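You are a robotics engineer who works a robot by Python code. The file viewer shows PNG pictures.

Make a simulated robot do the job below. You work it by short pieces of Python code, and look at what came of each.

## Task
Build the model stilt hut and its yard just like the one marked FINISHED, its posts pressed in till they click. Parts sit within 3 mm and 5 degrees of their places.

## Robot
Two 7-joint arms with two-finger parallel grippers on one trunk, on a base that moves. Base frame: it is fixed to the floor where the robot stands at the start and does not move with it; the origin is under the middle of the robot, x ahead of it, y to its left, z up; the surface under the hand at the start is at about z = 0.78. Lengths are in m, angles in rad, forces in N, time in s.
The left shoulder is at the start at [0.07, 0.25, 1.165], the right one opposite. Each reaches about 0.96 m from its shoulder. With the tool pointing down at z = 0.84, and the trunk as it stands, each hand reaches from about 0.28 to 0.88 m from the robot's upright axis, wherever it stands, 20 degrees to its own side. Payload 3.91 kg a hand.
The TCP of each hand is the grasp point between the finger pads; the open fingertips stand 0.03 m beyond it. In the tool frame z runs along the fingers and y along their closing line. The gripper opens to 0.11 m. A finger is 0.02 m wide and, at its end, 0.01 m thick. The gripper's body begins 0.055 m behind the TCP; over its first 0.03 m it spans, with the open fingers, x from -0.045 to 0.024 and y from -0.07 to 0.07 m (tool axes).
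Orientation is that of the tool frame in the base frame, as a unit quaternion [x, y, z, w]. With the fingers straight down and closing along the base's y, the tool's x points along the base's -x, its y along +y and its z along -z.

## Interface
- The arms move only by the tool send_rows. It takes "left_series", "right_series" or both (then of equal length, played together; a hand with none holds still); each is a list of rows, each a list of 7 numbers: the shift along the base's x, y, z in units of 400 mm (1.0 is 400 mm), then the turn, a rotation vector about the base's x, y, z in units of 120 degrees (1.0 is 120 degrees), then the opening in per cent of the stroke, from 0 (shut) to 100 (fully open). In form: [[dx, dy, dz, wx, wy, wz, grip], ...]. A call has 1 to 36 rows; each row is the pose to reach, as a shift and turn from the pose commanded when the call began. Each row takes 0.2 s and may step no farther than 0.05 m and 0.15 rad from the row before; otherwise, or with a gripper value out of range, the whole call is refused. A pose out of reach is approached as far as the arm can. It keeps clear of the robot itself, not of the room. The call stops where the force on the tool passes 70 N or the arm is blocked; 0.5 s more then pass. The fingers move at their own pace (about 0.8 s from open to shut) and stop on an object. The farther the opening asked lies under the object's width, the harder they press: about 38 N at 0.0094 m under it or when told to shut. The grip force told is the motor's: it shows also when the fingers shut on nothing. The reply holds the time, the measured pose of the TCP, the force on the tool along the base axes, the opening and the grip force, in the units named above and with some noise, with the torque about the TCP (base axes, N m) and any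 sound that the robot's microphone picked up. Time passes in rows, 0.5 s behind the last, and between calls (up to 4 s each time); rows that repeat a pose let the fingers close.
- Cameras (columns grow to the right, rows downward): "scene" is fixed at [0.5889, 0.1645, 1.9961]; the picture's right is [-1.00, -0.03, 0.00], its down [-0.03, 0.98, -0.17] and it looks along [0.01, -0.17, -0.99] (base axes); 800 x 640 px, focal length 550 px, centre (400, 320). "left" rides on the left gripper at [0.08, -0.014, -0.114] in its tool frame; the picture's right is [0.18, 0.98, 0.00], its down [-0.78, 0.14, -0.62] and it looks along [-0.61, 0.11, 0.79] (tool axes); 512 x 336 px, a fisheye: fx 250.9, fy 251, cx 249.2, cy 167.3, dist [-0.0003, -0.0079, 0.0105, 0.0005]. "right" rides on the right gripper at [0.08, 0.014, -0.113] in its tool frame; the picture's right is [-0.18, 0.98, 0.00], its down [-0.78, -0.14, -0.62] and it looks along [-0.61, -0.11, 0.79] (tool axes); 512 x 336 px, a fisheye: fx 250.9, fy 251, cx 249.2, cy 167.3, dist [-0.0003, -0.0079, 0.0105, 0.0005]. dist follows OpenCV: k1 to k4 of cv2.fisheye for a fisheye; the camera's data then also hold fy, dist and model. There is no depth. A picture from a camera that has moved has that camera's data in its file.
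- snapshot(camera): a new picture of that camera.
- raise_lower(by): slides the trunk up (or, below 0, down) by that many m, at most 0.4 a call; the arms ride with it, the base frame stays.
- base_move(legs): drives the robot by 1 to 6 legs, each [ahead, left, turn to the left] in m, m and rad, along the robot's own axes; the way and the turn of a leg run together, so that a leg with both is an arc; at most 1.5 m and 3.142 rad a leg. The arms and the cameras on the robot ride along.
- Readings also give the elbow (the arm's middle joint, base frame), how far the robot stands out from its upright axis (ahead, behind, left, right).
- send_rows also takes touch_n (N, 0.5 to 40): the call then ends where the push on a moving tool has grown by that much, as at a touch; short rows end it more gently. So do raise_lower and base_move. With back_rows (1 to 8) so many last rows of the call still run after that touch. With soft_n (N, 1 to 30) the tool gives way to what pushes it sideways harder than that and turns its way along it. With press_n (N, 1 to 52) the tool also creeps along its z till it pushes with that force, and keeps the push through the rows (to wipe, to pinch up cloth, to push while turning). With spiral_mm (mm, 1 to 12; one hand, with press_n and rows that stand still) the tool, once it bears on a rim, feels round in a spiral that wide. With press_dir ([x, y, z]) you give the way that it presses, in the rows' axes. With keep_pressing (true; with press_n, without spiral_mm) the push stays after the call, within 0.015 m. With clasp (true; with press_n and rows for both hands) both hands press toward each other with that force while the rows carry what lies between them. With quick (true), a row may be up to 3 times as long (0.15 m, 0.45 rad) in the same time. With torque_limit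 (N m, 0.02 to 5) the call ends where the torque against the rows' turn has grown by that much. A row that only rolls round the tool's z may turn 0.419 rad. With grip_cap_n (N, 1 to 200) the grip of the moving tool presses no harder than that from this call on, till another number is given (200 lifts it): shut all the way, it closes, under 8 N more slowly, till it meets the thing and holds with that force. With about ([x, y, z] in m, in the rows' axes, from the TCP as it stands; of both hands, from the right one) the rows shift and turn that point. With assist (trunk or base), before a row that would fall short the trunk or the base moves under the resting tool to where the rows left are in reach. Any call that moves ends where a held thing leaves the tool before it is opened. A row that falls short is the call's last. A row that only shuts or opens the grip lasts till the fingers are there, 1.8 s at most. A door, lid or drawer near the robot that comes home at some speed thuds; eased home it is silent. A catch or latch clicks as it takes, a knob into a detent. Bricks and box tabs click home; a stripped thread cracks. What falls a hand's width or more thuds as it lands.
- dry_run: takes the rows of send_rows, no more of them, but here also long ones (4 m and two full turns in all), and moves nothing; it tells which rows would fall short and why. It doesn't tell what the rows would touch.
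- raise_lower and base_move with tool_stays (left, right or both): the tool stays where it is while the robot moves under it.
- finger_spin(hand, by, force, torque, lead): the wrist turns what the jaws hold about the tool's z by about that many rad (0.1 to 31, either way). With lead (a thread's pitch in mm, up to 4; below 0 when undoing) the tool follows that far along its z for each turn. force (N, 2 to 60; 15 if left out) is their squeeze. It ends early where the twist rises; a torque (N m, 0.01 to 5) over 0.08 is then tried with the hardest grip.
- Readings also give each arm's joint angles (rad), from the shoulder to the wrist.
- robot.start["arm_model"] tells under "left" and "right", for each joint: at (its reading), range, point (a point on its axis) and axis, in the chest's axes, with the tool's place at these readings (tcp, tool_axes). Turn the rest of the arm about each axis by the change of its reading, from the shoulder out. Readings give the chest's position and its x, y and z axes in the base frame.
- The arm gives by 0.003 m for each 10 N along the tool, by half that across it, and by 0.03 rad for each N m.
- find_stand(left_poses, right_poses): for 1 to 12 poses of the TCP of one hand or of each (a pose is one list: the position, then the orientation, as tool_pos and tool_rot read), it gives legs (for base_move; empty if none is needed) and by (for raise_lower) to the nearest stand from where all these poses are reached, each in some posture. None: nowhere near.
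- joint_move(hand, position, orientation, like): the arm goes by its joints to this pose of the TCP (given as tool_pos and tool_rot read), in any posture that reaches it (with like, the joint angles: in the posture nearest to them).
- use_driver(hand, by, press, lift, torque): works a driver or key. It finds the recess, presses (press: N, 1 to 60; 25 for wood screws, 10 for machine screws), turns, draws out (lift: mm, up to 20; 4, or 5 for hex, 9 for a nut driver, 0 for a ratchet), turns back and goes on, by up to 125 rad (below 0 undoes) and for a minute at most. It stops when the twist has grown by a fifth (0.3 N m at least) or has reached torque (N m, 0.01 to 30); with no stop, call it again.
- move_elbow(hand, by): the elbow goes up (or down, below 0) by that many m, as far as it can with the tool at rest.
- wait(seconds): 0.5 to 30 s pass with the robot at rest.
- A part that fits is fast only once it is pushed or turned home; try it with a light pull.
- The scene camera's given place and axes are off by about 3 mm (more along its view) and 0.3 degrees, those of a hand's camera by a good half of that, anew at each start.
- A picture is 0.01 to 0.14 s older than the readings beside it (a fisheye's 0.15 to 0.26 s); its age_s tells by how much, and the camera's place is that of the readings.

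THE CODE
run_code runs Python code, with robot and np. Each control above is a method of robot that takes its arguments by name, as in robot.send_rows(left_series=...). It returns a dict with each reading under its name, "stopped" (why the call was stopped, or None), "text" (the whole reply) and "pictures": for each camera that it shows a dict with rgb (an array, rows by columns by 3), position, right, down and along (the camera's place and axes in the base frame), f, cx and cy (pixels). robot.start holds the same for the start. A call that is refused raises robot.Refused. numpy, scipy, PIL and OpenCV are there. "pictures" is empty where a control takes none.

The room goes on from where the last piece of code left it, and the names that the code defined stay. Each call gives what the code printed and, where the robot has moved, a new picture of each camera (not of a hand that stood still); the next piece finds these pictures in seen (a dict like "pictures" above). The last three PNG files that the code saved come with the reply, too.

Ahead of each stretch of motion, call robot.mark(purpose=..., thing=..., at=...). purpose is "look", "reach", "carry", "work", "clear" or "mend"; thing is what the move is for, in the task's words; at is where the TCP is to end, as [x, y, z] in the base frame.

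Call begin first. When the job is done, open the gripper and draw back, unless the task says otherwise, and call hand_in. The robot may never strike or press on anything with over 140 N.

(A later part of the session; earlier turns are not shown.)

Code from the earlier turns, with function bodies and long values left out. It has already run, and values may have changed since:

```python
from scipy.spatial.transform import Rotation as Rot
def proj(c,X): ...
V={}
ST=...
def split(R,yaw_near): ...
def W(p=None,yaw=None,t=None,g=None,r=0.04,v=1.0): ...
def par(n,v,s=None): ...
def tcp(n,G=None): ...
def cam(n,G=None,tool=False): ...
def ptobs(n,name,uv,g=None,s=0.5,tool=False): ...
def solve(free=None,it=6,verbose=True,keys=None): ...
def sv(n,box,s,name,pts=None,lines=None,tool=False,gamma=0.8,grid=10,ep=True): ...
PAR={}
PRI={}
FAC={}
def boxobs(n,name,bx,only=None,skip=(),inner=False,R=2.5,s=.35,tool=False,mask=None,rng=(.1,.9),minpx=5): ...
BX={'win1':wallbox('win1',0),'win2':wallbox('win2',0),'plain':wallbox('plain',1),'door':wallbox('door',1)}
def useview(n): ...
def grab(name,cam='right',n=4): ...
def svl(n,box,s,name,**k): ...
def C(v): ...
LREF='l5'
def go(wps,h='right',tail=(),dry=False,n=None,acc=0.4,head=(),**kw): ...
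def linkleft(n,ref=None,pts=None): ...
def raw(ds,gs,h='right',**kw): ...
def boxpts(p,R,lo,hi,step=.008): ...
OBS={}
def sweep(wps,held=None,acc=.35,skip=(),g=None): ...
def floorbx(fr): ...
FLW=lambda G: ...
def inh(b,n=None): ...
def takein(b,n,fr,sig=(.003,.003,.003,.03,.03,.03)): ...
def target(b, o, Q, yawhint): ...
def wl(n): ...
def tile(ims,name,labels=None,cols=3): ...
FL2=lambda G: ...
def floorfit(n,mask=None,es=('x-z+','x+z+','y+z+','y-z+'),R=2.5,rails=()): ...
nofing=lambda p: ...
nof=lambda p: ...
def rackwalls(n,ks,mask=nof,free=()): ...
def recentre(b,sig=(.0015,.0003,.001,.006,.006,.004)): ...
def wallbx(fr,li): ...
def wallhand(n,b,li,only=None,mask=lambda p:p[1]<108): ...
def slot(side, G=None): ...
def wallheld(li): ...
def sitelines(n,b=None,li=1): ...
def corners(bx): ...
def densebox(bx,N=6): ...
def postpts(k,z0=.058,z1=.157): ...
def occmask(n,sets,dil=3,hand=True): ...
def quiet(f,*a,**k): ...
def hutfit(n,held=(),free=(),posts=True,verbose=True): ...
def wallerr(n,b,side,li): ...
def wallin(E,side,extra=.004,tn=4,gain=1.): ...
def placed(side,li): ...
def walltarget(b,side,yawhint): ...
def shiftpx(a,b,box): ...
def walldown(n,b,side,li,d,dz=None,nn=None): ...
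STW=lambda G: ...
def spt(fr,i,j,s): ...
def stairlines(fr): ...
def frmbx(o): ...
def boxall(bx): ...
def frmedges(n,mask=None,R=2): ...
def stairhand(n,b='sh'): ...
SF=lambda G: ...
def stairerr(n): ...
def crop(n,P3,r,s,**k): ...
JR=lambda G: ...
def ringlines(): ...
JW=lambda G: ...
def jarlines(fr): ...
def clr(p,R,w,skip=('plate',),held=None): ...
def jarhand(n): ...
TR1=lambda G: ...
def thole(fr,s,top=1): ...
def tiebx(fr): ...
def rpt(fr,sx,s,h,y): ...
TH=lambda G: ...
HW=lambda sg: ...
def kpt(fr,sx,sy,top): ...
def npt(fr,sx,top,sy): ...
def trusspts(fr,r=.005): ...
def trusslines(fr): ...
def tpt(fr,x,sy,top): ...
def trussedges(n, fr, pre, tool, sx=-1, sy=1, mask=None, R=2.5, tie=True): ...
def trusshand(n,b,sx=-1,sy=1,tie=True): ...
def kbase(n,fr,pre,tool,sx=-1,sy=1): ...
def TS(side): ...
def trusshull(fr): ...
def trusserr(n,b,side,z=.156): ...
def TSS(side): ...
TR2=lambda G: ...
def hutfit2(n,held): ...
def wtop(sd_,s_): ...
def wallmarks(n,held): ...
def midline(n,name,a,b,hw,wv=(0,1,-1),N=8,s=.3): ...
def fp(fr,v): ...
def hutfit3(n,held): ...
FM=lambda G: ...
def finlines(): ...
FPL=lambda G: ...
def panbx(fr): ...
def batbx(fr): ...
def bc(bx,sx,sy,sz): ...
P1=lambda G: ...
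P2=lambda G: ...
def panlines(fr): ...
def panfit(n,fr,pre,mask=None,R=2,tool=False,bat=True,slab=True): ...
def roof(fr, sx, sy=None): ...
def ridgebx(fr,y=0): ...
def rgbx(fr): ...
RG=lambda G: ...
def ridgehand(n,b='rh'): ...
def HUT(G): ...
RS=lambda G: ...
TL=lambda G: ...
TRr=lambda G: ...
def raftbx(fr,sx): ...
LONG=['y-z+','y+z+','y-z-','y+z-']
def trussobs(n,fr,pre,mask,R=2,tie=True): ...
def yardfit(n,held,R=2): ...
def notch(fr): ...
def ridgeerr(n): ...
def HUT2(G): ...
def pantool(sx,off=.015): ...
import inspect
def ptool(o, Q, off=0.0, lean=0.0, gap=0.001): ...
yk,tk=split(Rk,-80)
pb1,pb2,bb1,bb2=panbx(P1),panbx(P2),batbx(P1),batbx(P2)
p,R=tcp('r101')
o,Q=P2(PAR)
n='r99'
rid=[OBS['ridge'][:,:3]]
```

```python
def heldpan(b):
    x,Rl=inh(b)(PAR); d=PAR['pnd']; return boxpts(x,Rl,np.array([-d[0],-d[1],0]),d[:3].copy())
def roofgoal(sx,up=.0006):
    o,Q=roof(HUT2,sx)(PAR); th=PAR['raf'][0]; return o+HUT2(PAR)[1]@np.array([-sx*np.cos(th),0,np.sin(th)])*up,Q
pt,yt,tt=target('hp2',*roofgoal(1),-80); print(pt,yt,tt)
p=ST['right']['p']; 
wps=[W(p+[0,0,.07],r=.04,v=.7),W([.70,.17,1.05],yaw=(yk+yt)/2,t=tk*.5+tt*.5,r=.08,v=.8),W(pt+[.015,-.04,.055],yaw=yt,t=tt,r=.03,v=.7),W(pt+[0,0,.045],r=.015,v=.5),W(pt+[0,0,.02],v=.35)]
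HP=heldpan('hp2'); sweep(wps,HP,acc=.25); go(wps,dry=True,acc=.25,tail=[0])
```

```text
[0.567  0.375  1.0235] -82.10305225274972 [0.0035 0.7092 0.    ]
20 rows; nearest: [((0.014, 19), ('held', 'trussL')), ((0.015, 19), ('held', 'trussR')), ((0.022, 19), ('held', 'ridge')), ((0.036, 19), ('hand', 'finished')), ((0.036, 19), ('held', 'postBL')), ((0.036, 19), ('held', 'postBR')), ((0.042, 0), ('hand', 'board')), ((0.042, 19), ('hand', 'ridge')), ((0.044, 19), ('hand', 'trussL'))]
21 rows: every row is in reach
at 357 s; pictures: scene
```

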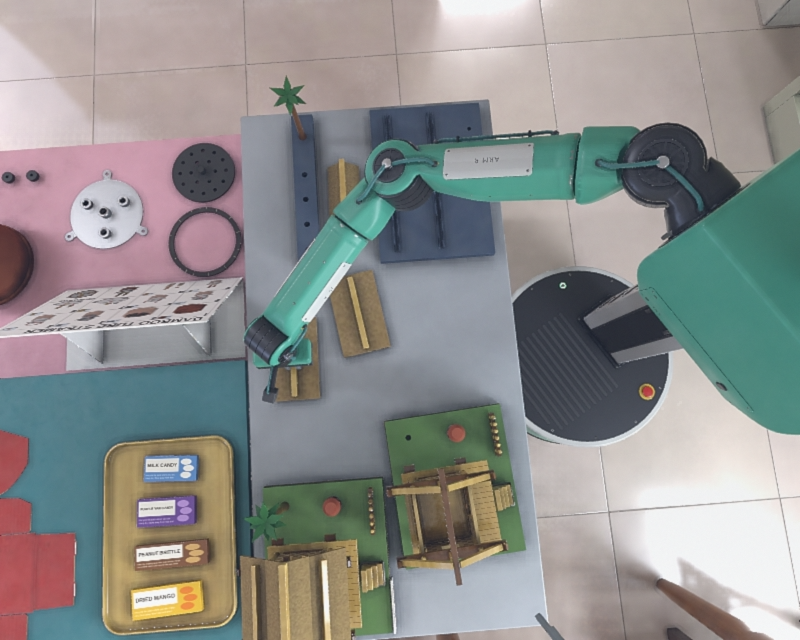

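```python
robot.mark(purpose='carry',thing='roof panel',at=[float(x) for x in pt])
r=go(wps,acc=.25,tail=[0])
grab('r103','right'); grab('l103','left')
sv('r103',(60,0,440,230),3.5,'a.png',lines=trusslines(TL)+trusslines(TRr)+panlines(inh('hp2','r103')))
svl('l103',(130,40,330,200),6,'b.png')
```

```text
grip [0, 0, 0, 0, 0, 0, 0, 0, 0, 0, 0, 0, 0, 0, 0, 0, 0, 0, 0, 0, 0]
t 360.9 stop: None | est [0.567  0.375  1.0435] -82.10 read [0.568  0.3761 1.0447] yaw -82.13 tilt [ 0.37 40.52] 
    F [0.6, -0.3, -0.8] Tq [0.01, -0.01, 0.01] w 0.011 gf 37.6 q [1.349, 0.115, -1.222, 0.747, -1.271, 1.812, -0.365] elb [0.5523, 0.0261, 1.1823]
at 361 s; pictures: scene, right, a.png, b.png
```

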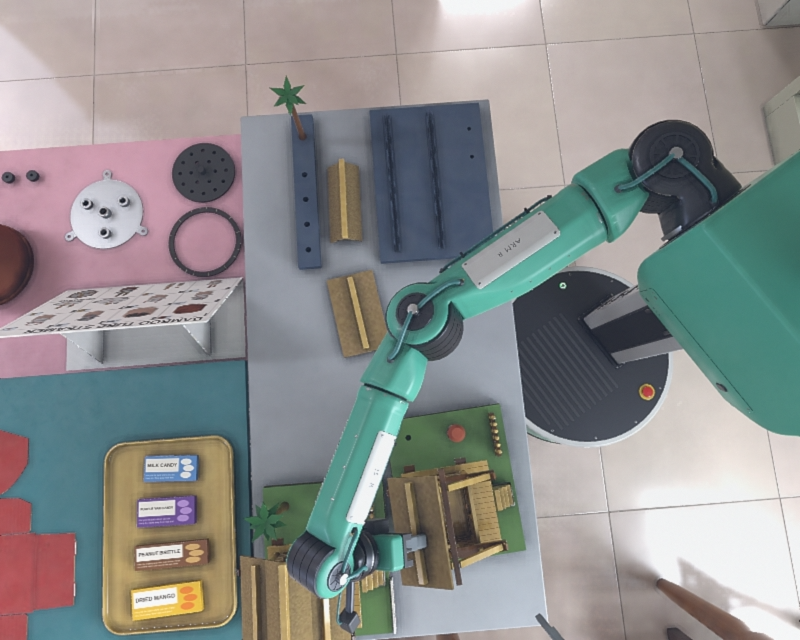

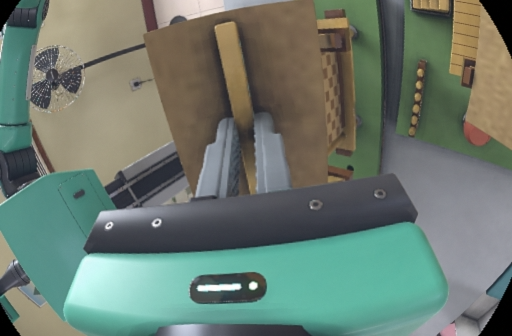

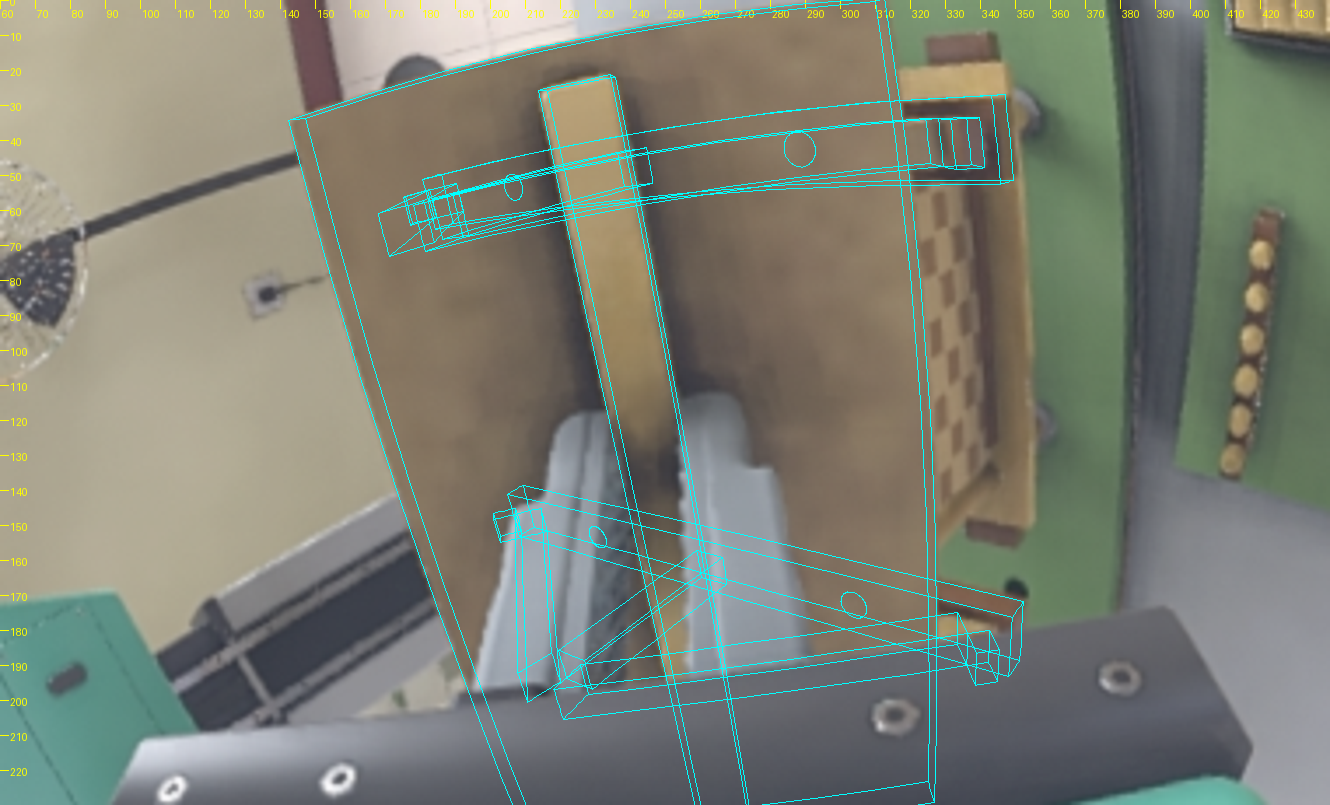

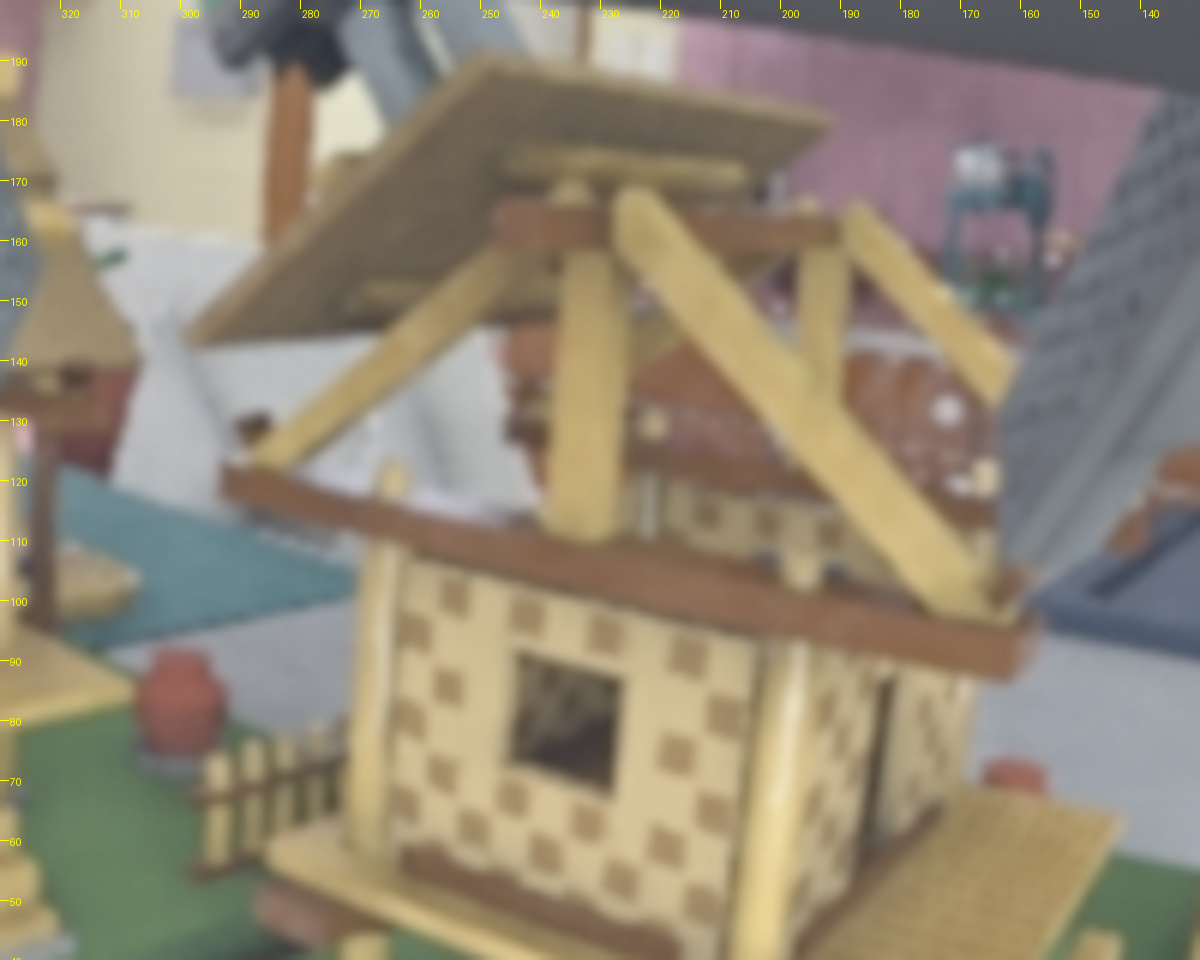

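```python
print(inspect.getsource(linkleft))
print([k for k in V if k[0]=='l'][-25:])
for k in [k for k in V if k[0]=='l'][-14:]: print(k,tcp(k)[0],len([f for f in FAC if f[0]==k]))
grab('l103','left',8)
svl('l103',(180,125,310,200),10,'a.png')
sv('r103',(300,0,400,200),6,'b.png')
```

```text
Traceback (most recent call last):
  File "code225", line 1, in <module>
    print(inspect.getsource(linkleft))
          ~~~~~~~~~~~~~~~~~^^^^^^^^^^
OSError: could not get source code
at 361 s; pictures: none, as the robot has not moved
```

```python
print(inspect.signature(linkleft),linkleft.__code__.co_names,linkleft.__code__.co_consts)
print([k for k in V if k[0]=='l'][-25:])
for k in [k for k in V if k[0]=='l'][-14:]: print(k,tcp(k)[0],PAR['T:'+k].round(4),len([f for f in FAC if f[0]==k]))
print(LREF)
svl('l103',(180,125,310,200),10,'a.png')
sv('r103',(300,0,400,200),6,'b.png')
```

```text
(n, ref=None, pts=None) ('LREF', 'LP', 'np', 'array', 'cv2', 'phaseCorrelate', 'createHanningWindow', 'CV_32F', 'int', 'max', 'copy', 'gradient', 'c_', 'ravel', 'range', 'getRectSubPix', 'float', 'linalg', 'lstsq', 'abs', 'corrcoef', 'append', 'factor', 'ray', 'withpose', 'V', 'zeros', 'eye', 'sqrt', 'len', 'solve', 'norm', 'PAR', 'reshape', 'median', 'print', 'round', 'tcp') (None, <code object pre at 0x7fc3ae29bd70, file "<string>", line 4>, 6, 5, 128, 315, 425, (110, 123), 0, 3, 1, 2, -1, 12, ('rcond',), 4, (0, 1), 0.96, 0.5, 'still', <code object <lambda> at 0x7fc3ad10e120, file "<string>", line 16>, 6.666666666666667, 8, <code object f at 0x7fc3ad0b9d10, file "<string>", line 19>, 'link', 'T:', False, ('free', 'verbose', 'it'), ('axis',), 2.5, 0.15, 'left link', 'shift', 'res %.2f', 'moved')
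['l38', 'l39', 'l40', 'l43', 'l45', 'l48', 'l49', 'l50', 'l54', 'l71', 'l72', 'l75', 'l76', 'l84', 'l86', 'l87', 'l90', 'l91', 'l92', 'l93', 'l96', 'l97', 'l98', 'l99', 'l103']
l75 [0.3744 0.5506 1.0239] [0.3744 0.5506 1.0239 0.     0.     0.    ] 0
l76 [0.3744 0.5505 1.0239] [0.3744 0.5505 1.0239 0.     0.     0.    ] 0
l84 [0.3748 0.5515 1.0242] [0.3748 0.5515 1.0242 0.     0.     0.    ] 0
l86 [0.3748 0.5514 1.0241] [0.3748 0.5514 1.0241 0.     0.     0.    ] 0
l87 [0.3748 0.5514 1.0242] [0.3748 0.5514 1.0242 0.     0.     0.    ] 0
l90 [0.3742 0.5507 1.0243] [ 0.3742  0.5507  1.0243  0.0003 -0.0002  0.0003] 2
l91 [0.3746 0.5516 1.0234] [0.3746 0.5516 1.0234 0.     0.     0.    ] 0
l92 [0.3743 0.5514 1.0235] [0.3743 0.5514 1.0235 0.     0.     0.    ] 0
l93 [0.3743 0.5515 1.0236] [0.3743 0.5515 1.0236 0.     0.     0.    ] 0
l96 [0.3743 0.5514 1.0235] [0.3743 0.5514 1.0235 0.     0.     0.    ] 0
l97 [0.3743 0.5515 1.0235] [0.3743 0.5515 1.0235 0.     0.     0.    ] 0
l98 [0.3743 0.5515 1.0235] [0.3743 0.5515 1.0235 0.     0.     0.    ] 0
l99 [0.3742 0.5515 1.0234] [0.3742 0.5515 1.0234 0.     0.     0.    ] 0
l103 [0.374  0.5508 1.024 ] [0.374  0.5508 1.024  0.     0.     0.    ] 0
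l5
at 361 s; pictures: a.png, b.png
```

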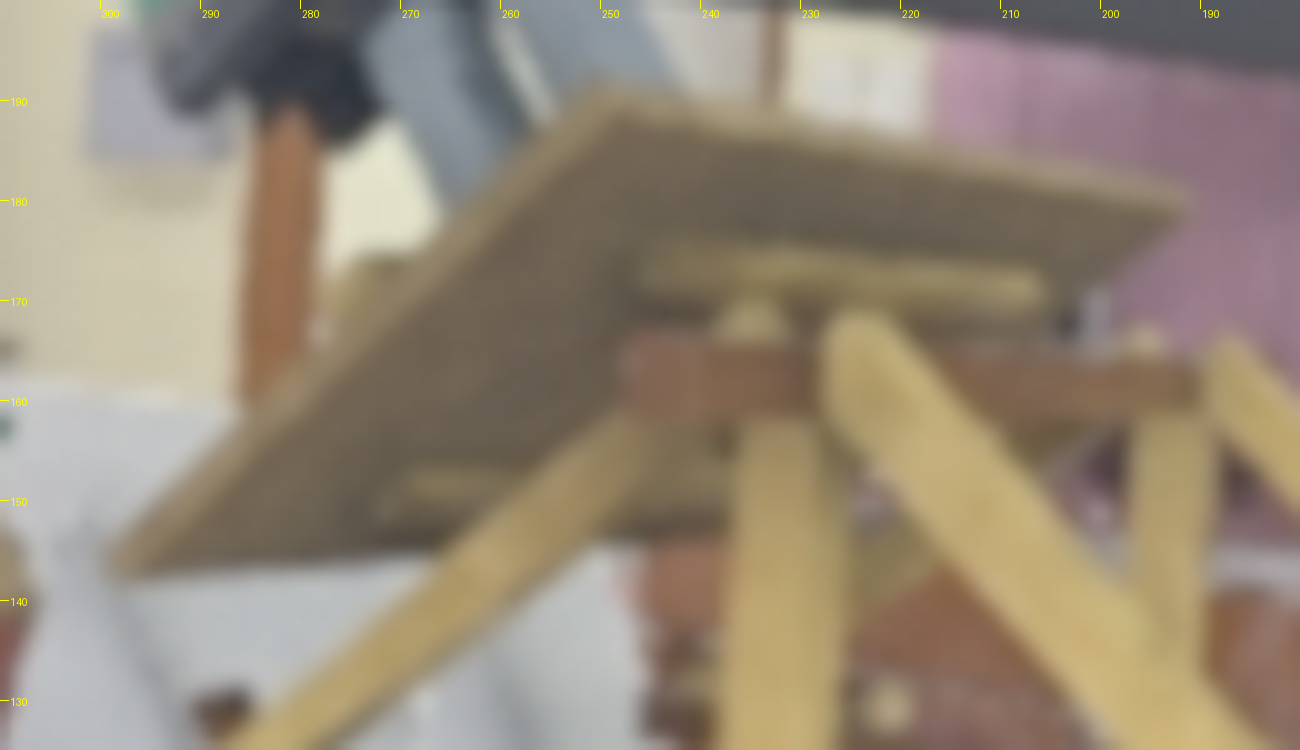

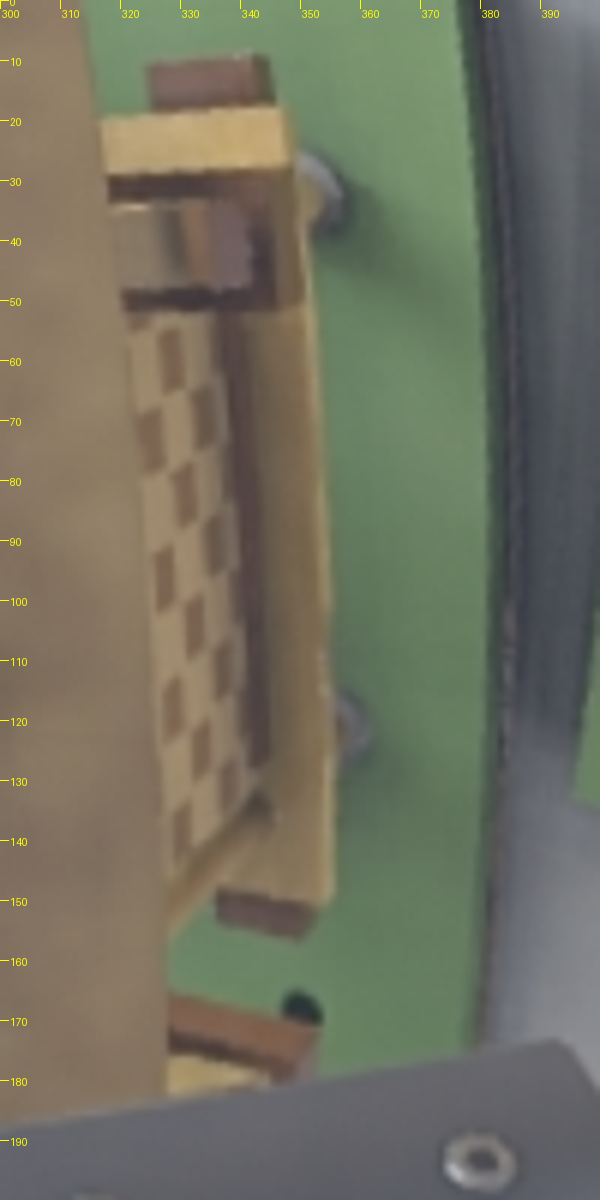

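```python
print([f for f in FAC if f[0] in('l90','l45','l54','l50')])
svl('l103',(140,30,320,200),7,'a.png',lines=trusslines(TL)+trusslines(TRr)+panlines(inh('hp2','r103'))+boxall(floorbx(FL2)))
```

```text
[('l90', 'still'), ('l90', 'link')]
at 361 s; pictures: a.png
```

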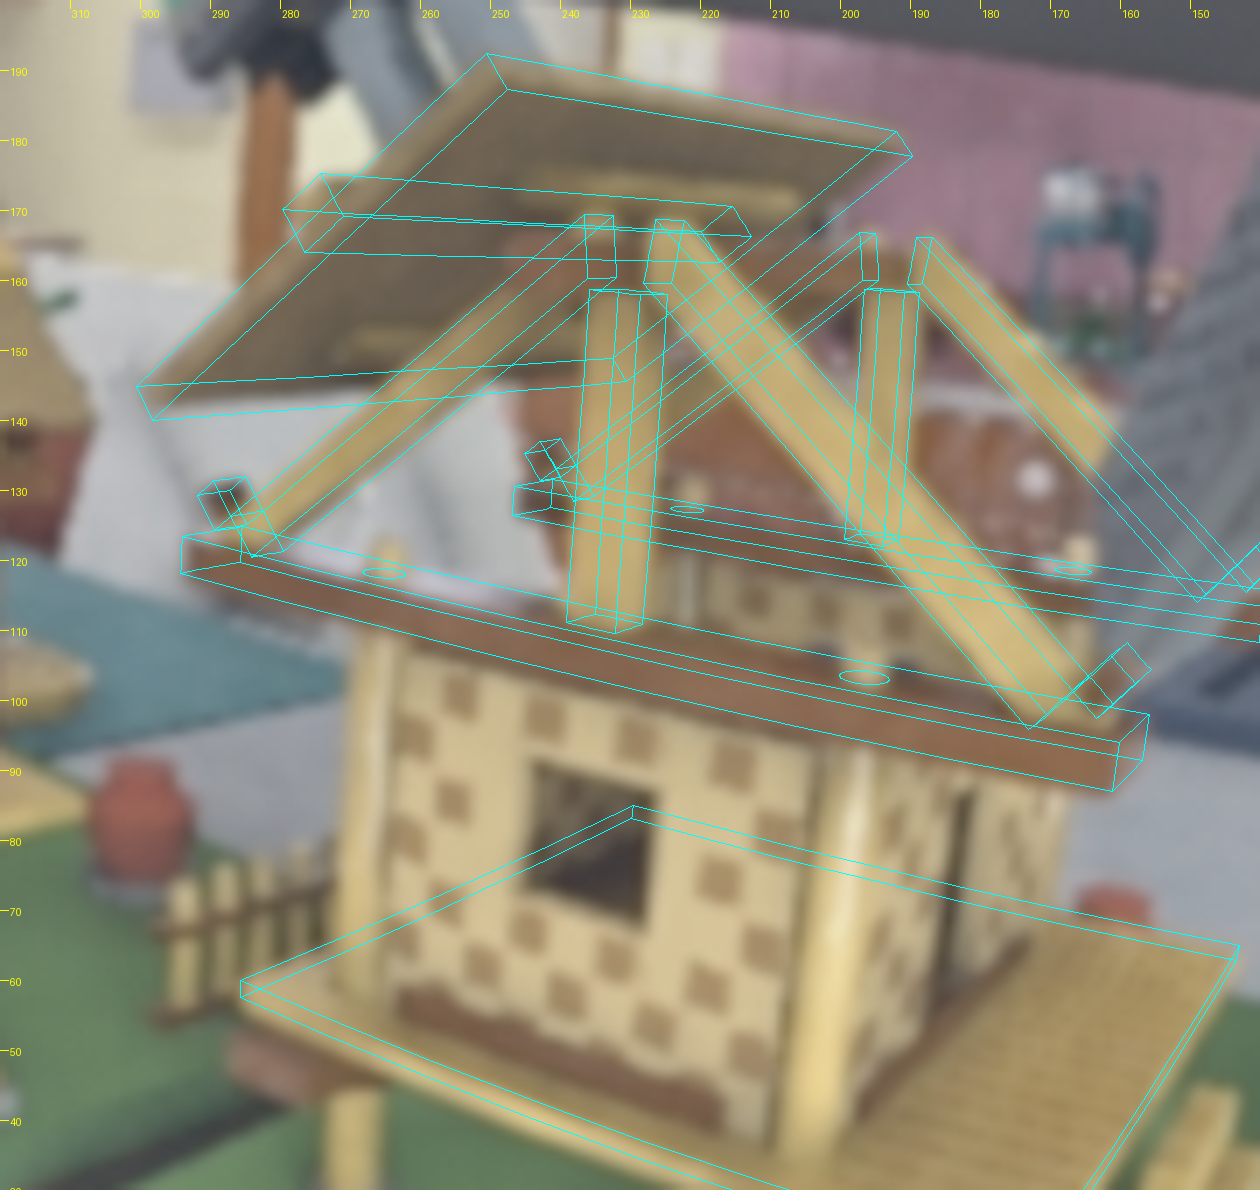

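```python
par('cle',[.004,.035,-.035,.004,.054],[.002,.02,.02,.003,.01])   # slab underside height, y of the two cleats, half width, half length
def slabx(fr): return lambda G:(*fr(G),np.array([-G['pnd'][0],-G['pnd'][1],G['cle'][0]]),G['pnd'][:3].copy())
def clebx(fr,j): return lambda G:(*fr(G),np.array([-G['cle'][4],G['cle'][j]-G['cle'][3],0]),np.array([G['cle'][4],G['cle'][j]+G['cle'][3],G['cle'][0]]))
H3=inh('hp2','r103'); hp=[densebox(panbx(H3))]
n='l103'
mk=occmask(n,hp+[OBS['ridge'][:,:3]],dil=2)
mL=lambda p:mk(p) and 163<p[0]<305
for R_ in(2.5,1.5):
    trussobs(n,TL,'tl',mL,R=R_); quiet(boxobs,n,'trr',raftbx(TRr,-1),only=LONG,R=R_,mask=mL,s=.45)
    quiet(boxobs,n,'fl2',floorbx(FL2),only=['y+z-','x-z+'],R=R_,mask=lambda p:p[1]>3)
    solve(free=['T:l103'])
print(tcp(n)[0],PAR['T:l103'])
n='r103'
for R_ in(2.5,1.5):
    panfit(n,inh('hp2'),'hp',mask=occmask(n,[]),R=R_,tool=True); solve(free=['hp2'])
print(PAR['hp2'])
mk=occmask(n,hp,dil=2)
for R_ in(2.5,1.5):
    yardfit(n,hp,R=R_); trussobs(n,TL,'tl',mk,R=R_); trussobs(n,TRr,'tr',mk,R=R_); solve(free=['T:r103'])
print(tcp(n)[0],[f[1] for f in FAC if f[0]==n])
sv('r103',(300,0,400,200),6,'b.png',lines=trusslines(TL)+trusslines(TRr)+boxall(floorbx(FL2))+boxall(BX['plate']))
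svl('l103',(180,125,310,200),10,'a.png',lines=boxall(slabx(H3))+boxall(clebx(H3,1))+boxall(clebx(H3,2)))
```

```text
factors 14 rms 2.35 worst [(('l103', 'tlr-1:y-z+'), 4.4), (('l103', 'trr:y-z+'), 3.9), (('l103', 'tlr1:y+z-'), 3.3), (('l103', 'fl2:y+z-'), 2.6), (('l103', 'tlt:y+z+'), 2.5), (('l103', 'tlt:y+z-'), 2.2)]
factors 14 rms 1.85 worst [(('l103', 'tlr1:y+z-'), 3.1), (('l103', 'trr:y-z+'), 3.1), (('l103', 'fl2:y+z-'), 2.5), (('l103', 'tlt:y+z-'), 2.1), (('l103', 'tlt:y+z+'), 1.8), (('l103', 'tlr-1:y-z+'), 1.8)]
[0.3764 0.549  1.0243] [ 0.3764  0.549   1.0243 -0.0002 -0.0006  0.0024]
factors 12 rms 0.77 worst []
factors 12 rms 0.77 worst []
[-0.0154 -0.      0.0375 -0.0068 -0.1223 -0.0007]
factors 8 rms 0.94 worst []
factors 9 rms 0.99 worst []
[0.5668 0.3759 1.0458] ['hps:y-z+', 'hps:y+z+', 'hps:x+z+', 'hpb:y-z-', 'hpb:y+z+', 'hpb:x+z+', 'tlt:y-z+', 'tlt:y+z-', 'tlt:y+z+', 'trt:y+z-', 'fl2:y-z+', 'fl2:y+z+', 'fl2:x+z+', 'plate:x+z+', 'trt:y+z+']
at 361 s; pictures: b.png, a.png
```

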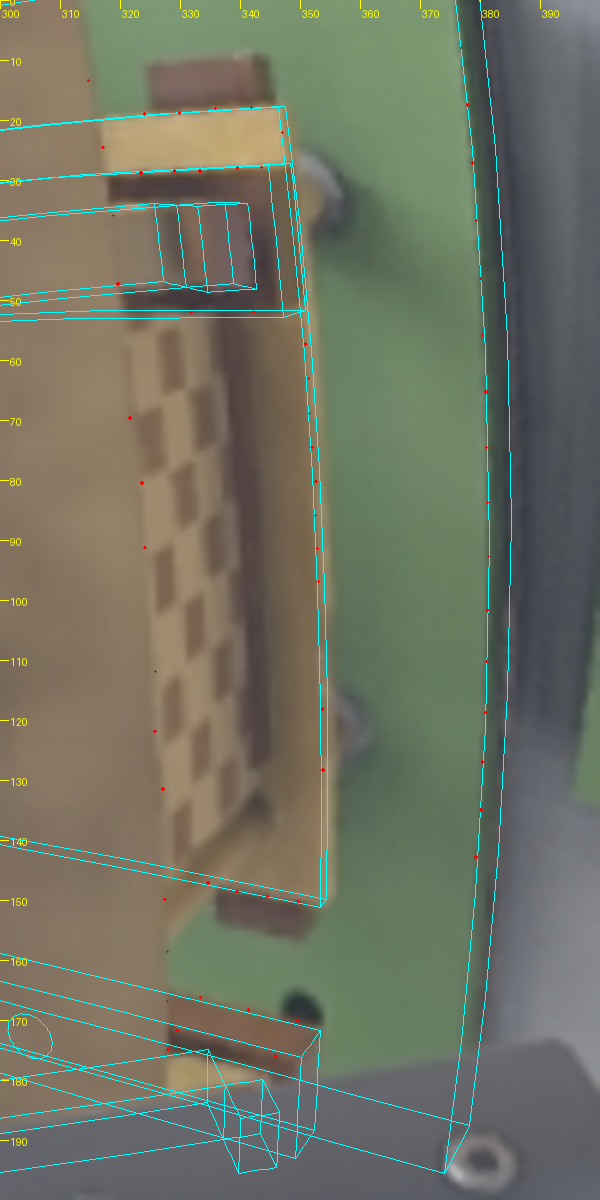

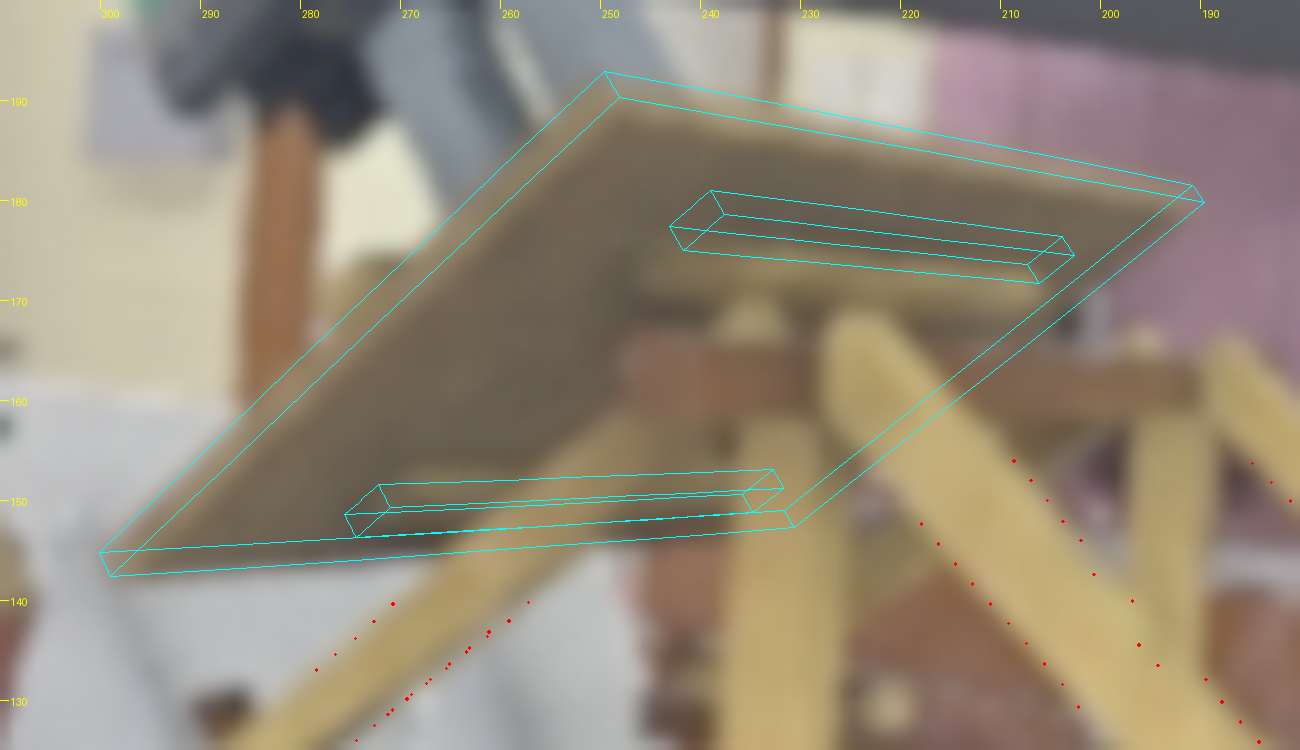

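```python
n='l103'; sb=slabx(H3); c1=clebx(H3,1); c2=clebx(H3,2)
print(proj(cam(n),[bc(sb,1,1,1)(PAR),bc(sb,1,-1,1)(PAR),bc(c1,1,1,1)(PAR)]))
U=lambda x,y:(310-x/10,200-y/10)
for j,(uv,g,s) in enumerate([(U(603,82),bc(sb,1,1,1),.7),(U(622,120),bc(sb,1,1,-1),.7),(U(103,556),bc(sb,1,-1,1),.7),(U(122,580),bc(sb,1,-1,-1),.7),(U(1183,185),bc(sb,-1,1,1),.7),(U(1196,205),bc(sb,-1,1,-1),.7),
   (U(662,243),bc(c1,1,1,1),1.2),(U(1035,268),bc(c1,-1,1,1),.9),(U(1047,290),bc(c1,-1,1,-1),.9),(U(640,293),bc(c1,1,-1,-1),1.2),(U(405,470),bc(c2,1,1,1),1.2),(U(385,520),bc(c2,1,-1,-1),1.5)]): ptobs(n,f'pc{j}',uv,g,s)
solve(free=['cle','T:r103','T:l103'])
for R_ in(1.5,):
    quiet(boxobs,n,'slab',sb,R=R_,mask=lambda p:p[1]>174 or p[0]>268,rng=(.05,.95),s=.5)
    solve(free=['cle','T:r103','T:l103'])
print(PAR['cle'],tcp('r103')[0],split(tcp('r103')[1],-82),ST['right']['p'])
svl('l103',(180,125,310,200),10,'a.png',lines=boxall(slabx(H3))+boxall(clebx(H3,1))+boxall(clebx(H3,2)))
def panrel(fr,sx):
    o,Q=fr(PAR); ot,Qt=roof(HUT2,sx)(PAR); d=Qt.T@(o+Q[:,2]*PAR['cle'][0]-ot); print('slab underside centre rel. to place [along ridge, y, normal] mm',(d*1e3).round(1),'rot deg',np.degrees(Rot.from_matrix(Qt.T@Q).as_rotvec()).round(2))
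panrel(H3,1)
oh,Qh=HUT2(PAR); print([ (Qh.T@(f(PAR)[0]-oh)).round(4) for f in(TL,TRr)], [np.degrees(Rot.from_matrix(Qh.T@f(PAR)[1]).as_rotvec()).round(2) for f in(TL,TRr)])
```

```text
[[249.5899 192.8434]
 [300.0721 144.7478]
 [238.9737 180.9646]]
factors 35 rms 1.36 worst [(('l103', 'trr:y-z+'), 3.2), (('l103', 'tlr1:y+z-'), 2.9), (('l103', 'fl2:y+z-'), 2.7), (('l103', 'tlt:y+z-'), 2.1), (('l103', 'tlr1:y-z-'), 2.0), (('l103', 'tlt:y+z+'), 1.9)]
factors 38 rms 1.32 worst [(('l103', 'trr:y-z+'), 3.2), (('l103', 'tlr1:y+z-'), 3.0), (('l103', 'fl2:y+z-'), 2.7), (('l103', 'tlt:y+z-'), 2.1), (('l103', 'tlr1:y-z-'), 1.9), (('l103', 'tlr-1:y-z+'), 1.9)]
[ 0.0032  0.0269 -0.0284  0.0039  0.0554] [0.5669 0.3759 1.0456] (np.float64(-82.17963730749551), array([0.0049, 0.7064, 0.    ])) [0.567  0.375  1.0435]
slab underside centre rel. to place [along ridge, y, normal] mm [ 0.9 14.6 20.2] rot deg [-0.23 -0.01 -0.06]
[array([-0.0002,  0.0622,  0.1402]), array([ 0.0002, -0.0622,  0.1398])] [array([-0.48,  0.02,  0.21]), array([-0.67,  0.05,  0.19])]
at 361 s; pictures: a.png
```

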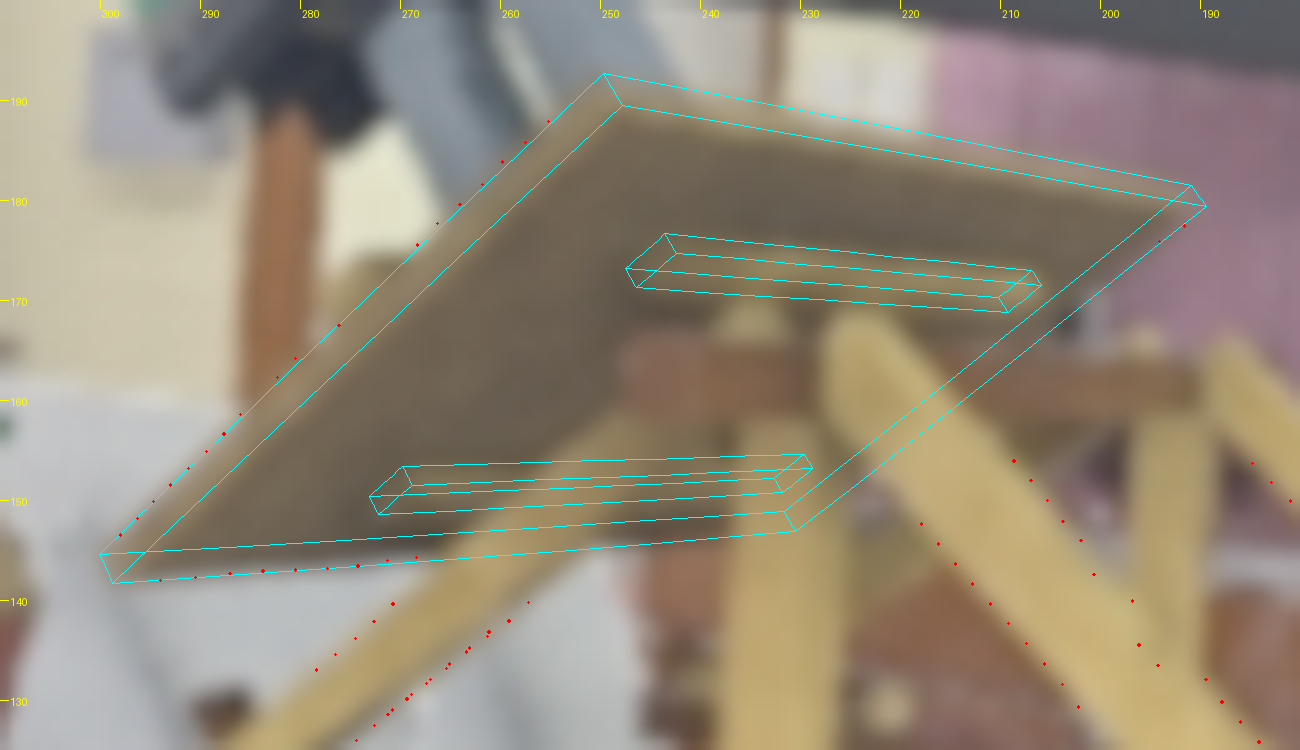

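```python
useview('r103')
def pgoal(b,sx,up,nrm,al=0.):
    o,Q=roof(HUT2,sx)(PAR); return target(b,o+Q@np.array([al,sx*up,nrm-PAR['cle'][0]]),Q,-80)[0]
wps=[W(pgoal('hp2',1,.0065,.010),v=.09,r=.003),W(pgoal('hp2',1,.0010,.001),v=.05,r=.001),W(pgoal('hp2',1,.0003,-.003),v=.04)]
print([w['p'].round(4) for w in wps],ST['right']['p'])
robot.mark(purpose='carry',thing='roof panel',at=[float(x) for x in pgoal('hp2',1,.0006,0)])
r=go(wps,touch_n=3)
grab('r104','right'); grab('l104','left',8)
```

```text
[array([0.5668, 0.3749, 1.0325]), array([0.5653, 0.3747, 1.0221]), array([0.5633, 0.3743, 1.0185])] [0.5669 0.3759 1.0456]
grip [0, 0, 0, 0, 0, 0, 0, 0, 0, 0, 0]
t 363.5 stop: stopped in row 11 (right hand): the force on the tool changed by as much as was asked; the commanded pose now lies on the row's line, as far along as the tool got | est [0.5662 0.3746 1.0234] -82.13 read [0.5662 0.3746 1.0234] yaw -82.13 tilt [ 0.04 40.5 ] 
    F [-0.9, 0.6, -0.9] Tq [-0.02, 0.01, 0.0] w 0.011 gf 38.3 q [1.325, 0.108, -1.234, 0.733, -1.283, 1.796, -0.387] elb [0.5467, 0.0271, 1.1741]
   > stopped in row 11 (right hand): the force on the tool changed by as much as was asked; the commanded pose now lies on the row's line, as far along as the tool got
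at 364 s; pictures: scene, right
```

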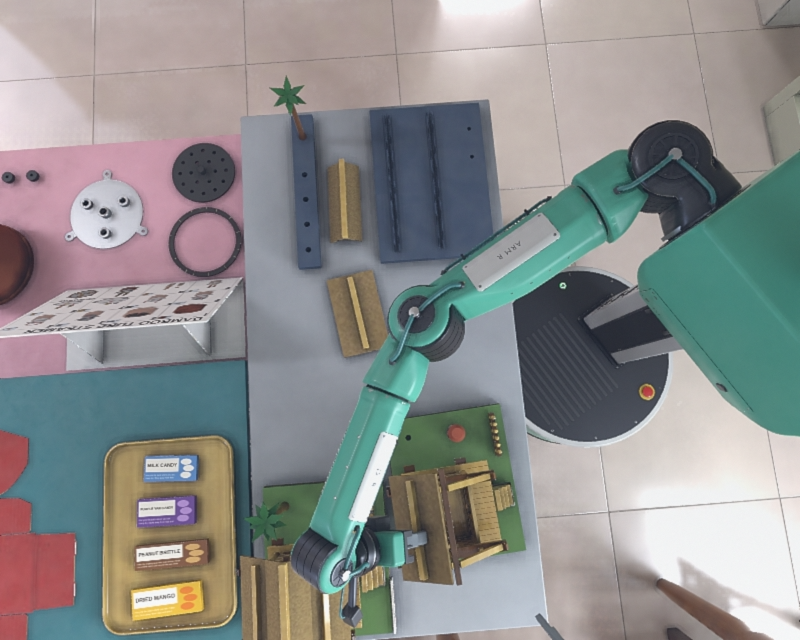

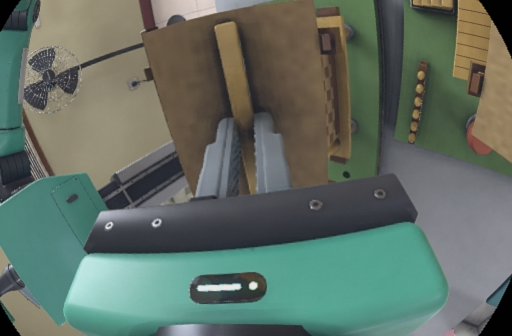

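```python
def fitpan(n,nl,b,sx):
    H_=inh(b,n); hp=[densebox(panbx(H_))]
    for R_ in(2,):
        panfit(n,inh(b),'hp',mask=occmask(n,[]),R=R_,tool=True)
    mk=occmask(n,hp,dil=2)
    for R_ in(2.5,1.5):
        yardfit(n,hp,R=R_); trussobs(n,TL,'tl',mk,R=R_); trussobs(n,TRr,'tr',mk,R=R_); solve(free=['T:'+n])
    print(tcp(n)[0]); panrel(H_,sx); return H_
H4=fitpan('r104','l104','hp2',1)
PAR['T:l104']=PAR['T:l104']+(PAR['T:l103']-np.r_[V['l103']['tp'],0,0,0])
svl('l104',(180,110,310,185),10,'a.png')
svl('l104',(180,110,310,185),10,'c.png',lines=boxall(slabx(roof(HUT2,1)))[:0]+boxall(slabx(H4))+boxall(clebx(H4,1))+boxall(clebx(H4,2))+trusslines(TL))
tile([crop('r104',rpt(TL,1,.118,.005,C(0.))(PAR),25,12),crop('r104',rpt(TL,1,.118,.005,C(0.))(PAR),25,12,lines=trusslines(TL)+boxall(slabx(H4)))],'b.png',cols=2)
```

```text
factors 5 rms 0.79 worst []
factors 5 rms 0.77 worst []
[0.5652 0.3747 1.023 ]
slab underside centre rel. to place [along ridge, y, normal] mm [-0.1  1.6  1.7] rot deg [-0.1   0.25 -0.16]
at 364 s; pictures: a.png, c.png, b.png
```

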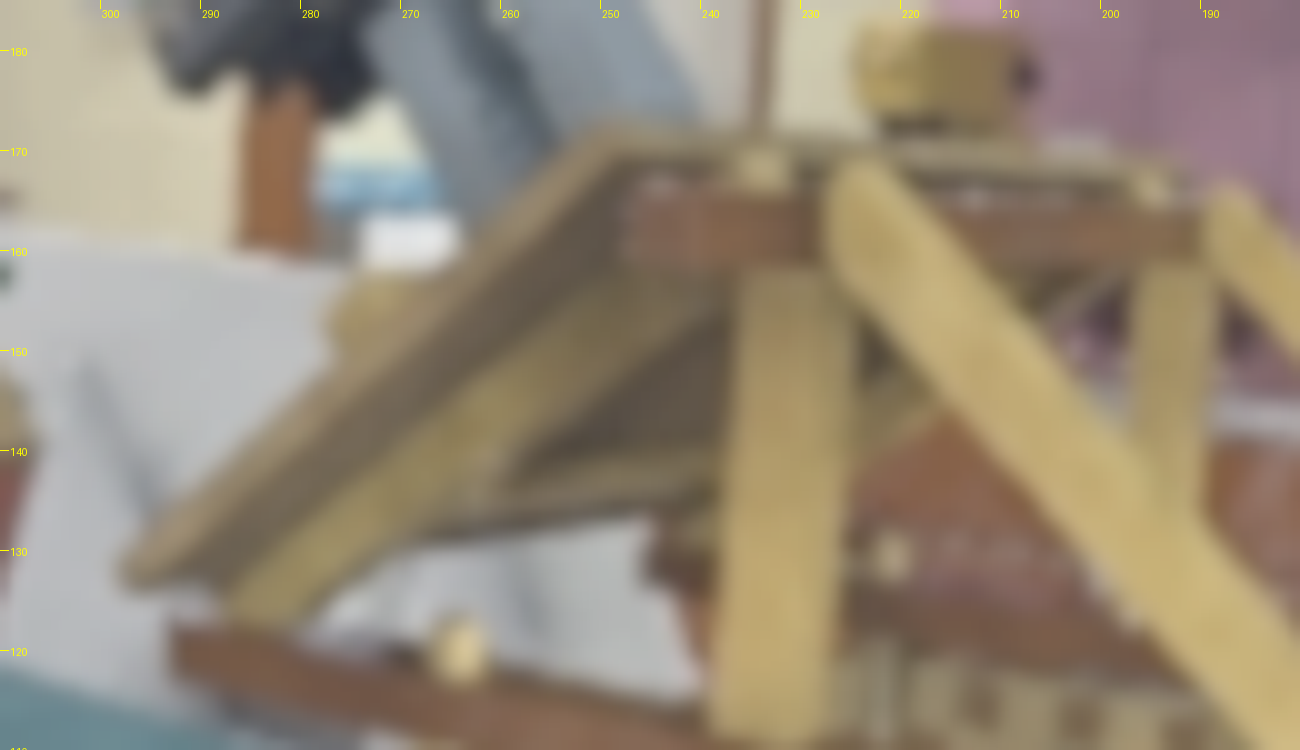

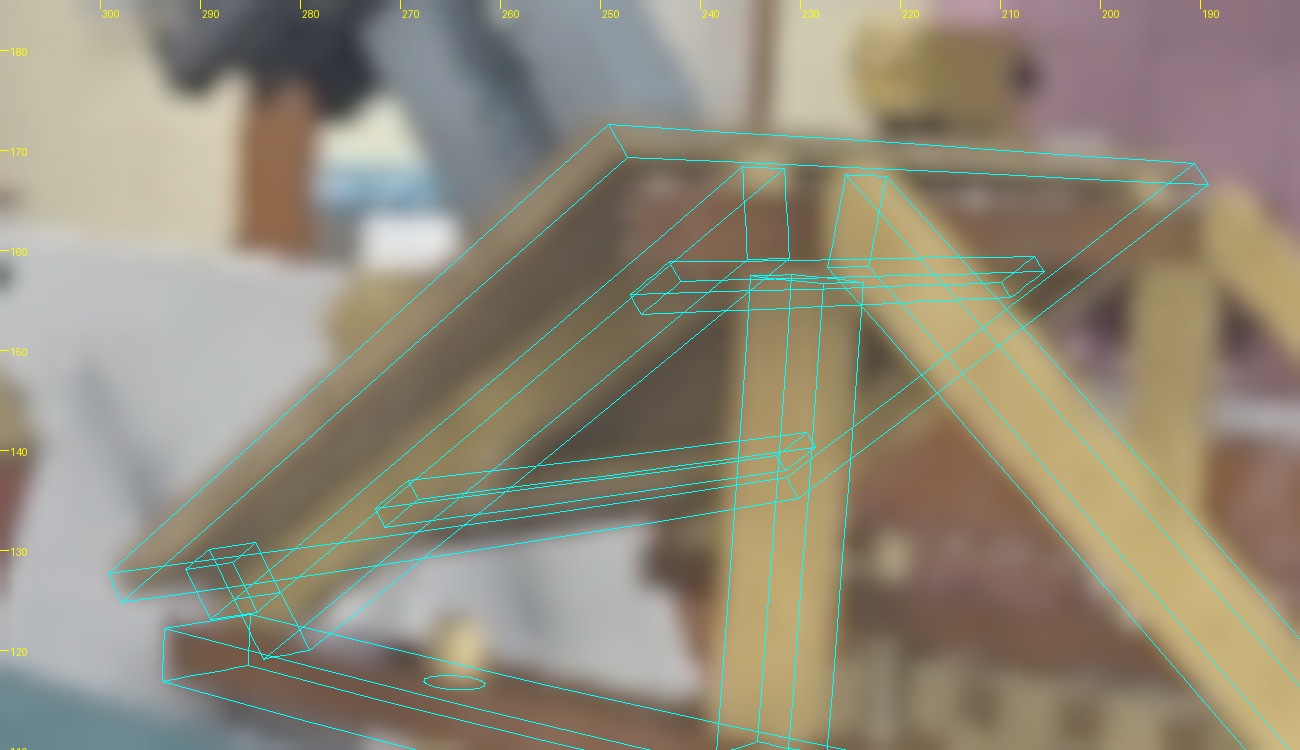

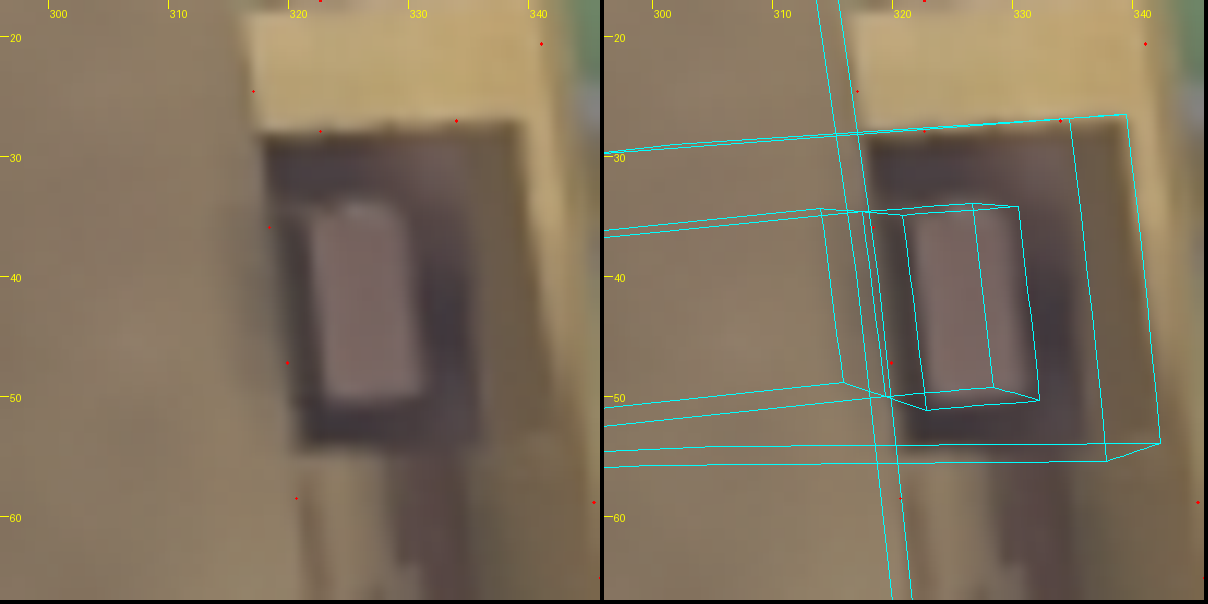

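```python
useview('r104')
p=ST['right']['p']; nz=roof(HUT2,1)(PAR)[1][:,2]
d=PAR['pnd']; OBS['panB']=np.vstack([boxpts(*slabx(roof(HUT2,1))(PAR)),boxpts(*batbx(roof(HUT2,1))(PAR))]); OBS['panB'][:,:3]-=nz*PAR['cle'][0]
wps=[W(p+nz*.022,g=26,v=.5,r=.008),W(p+nz*.026+[0,0,.018],v=.6)]
ST['right']['g']=26; sweep(wps); ST['right']['g']=0
go(wps,head=[26],dry=True)
robot.mark(purpose='clear',thing='roof panel',at=[float(x) for x in wps[-1]['p']])
r=go(wps,head=[26],acc=.5)
grab('r105','right'); grab('l105','left',8)
svl('l105',(180,110,310,185),10,'a.png')
```

```text
4 rows; nearest: [((0.004, 0), ('hand', 'panB')), ((0.024, 0), ('hand', 'finished')), ((0.031, 0), ('hand', 'ridge')), ((0.037, 0), ('hand', 'trussL')), ((0.047, 0), ('hand', 'postBL')), ((0.049, 0), ('hand', 'wallB'))]
5 rows: every row is in reach
grip [26, 26, 26, 26]
t 365.6 stop: None | est [0.5816 0.3777 1.061 ] -82.19 read [0.5824 0.3792 1.0618] yaw -82.13 tilt [ 0.35 40.67] 
    F [0.0, -0.6, 0.8] Tq [0.01, 0.01, 0.03] w 0.028 gf 0.1 q [1.388, 0.087, -1.22, 0.654, -1.267, 1.852, -0.41] elb [0.5457, 0.0327, 1.1971]
at 366 s; pictures: scene, right, a.png
```

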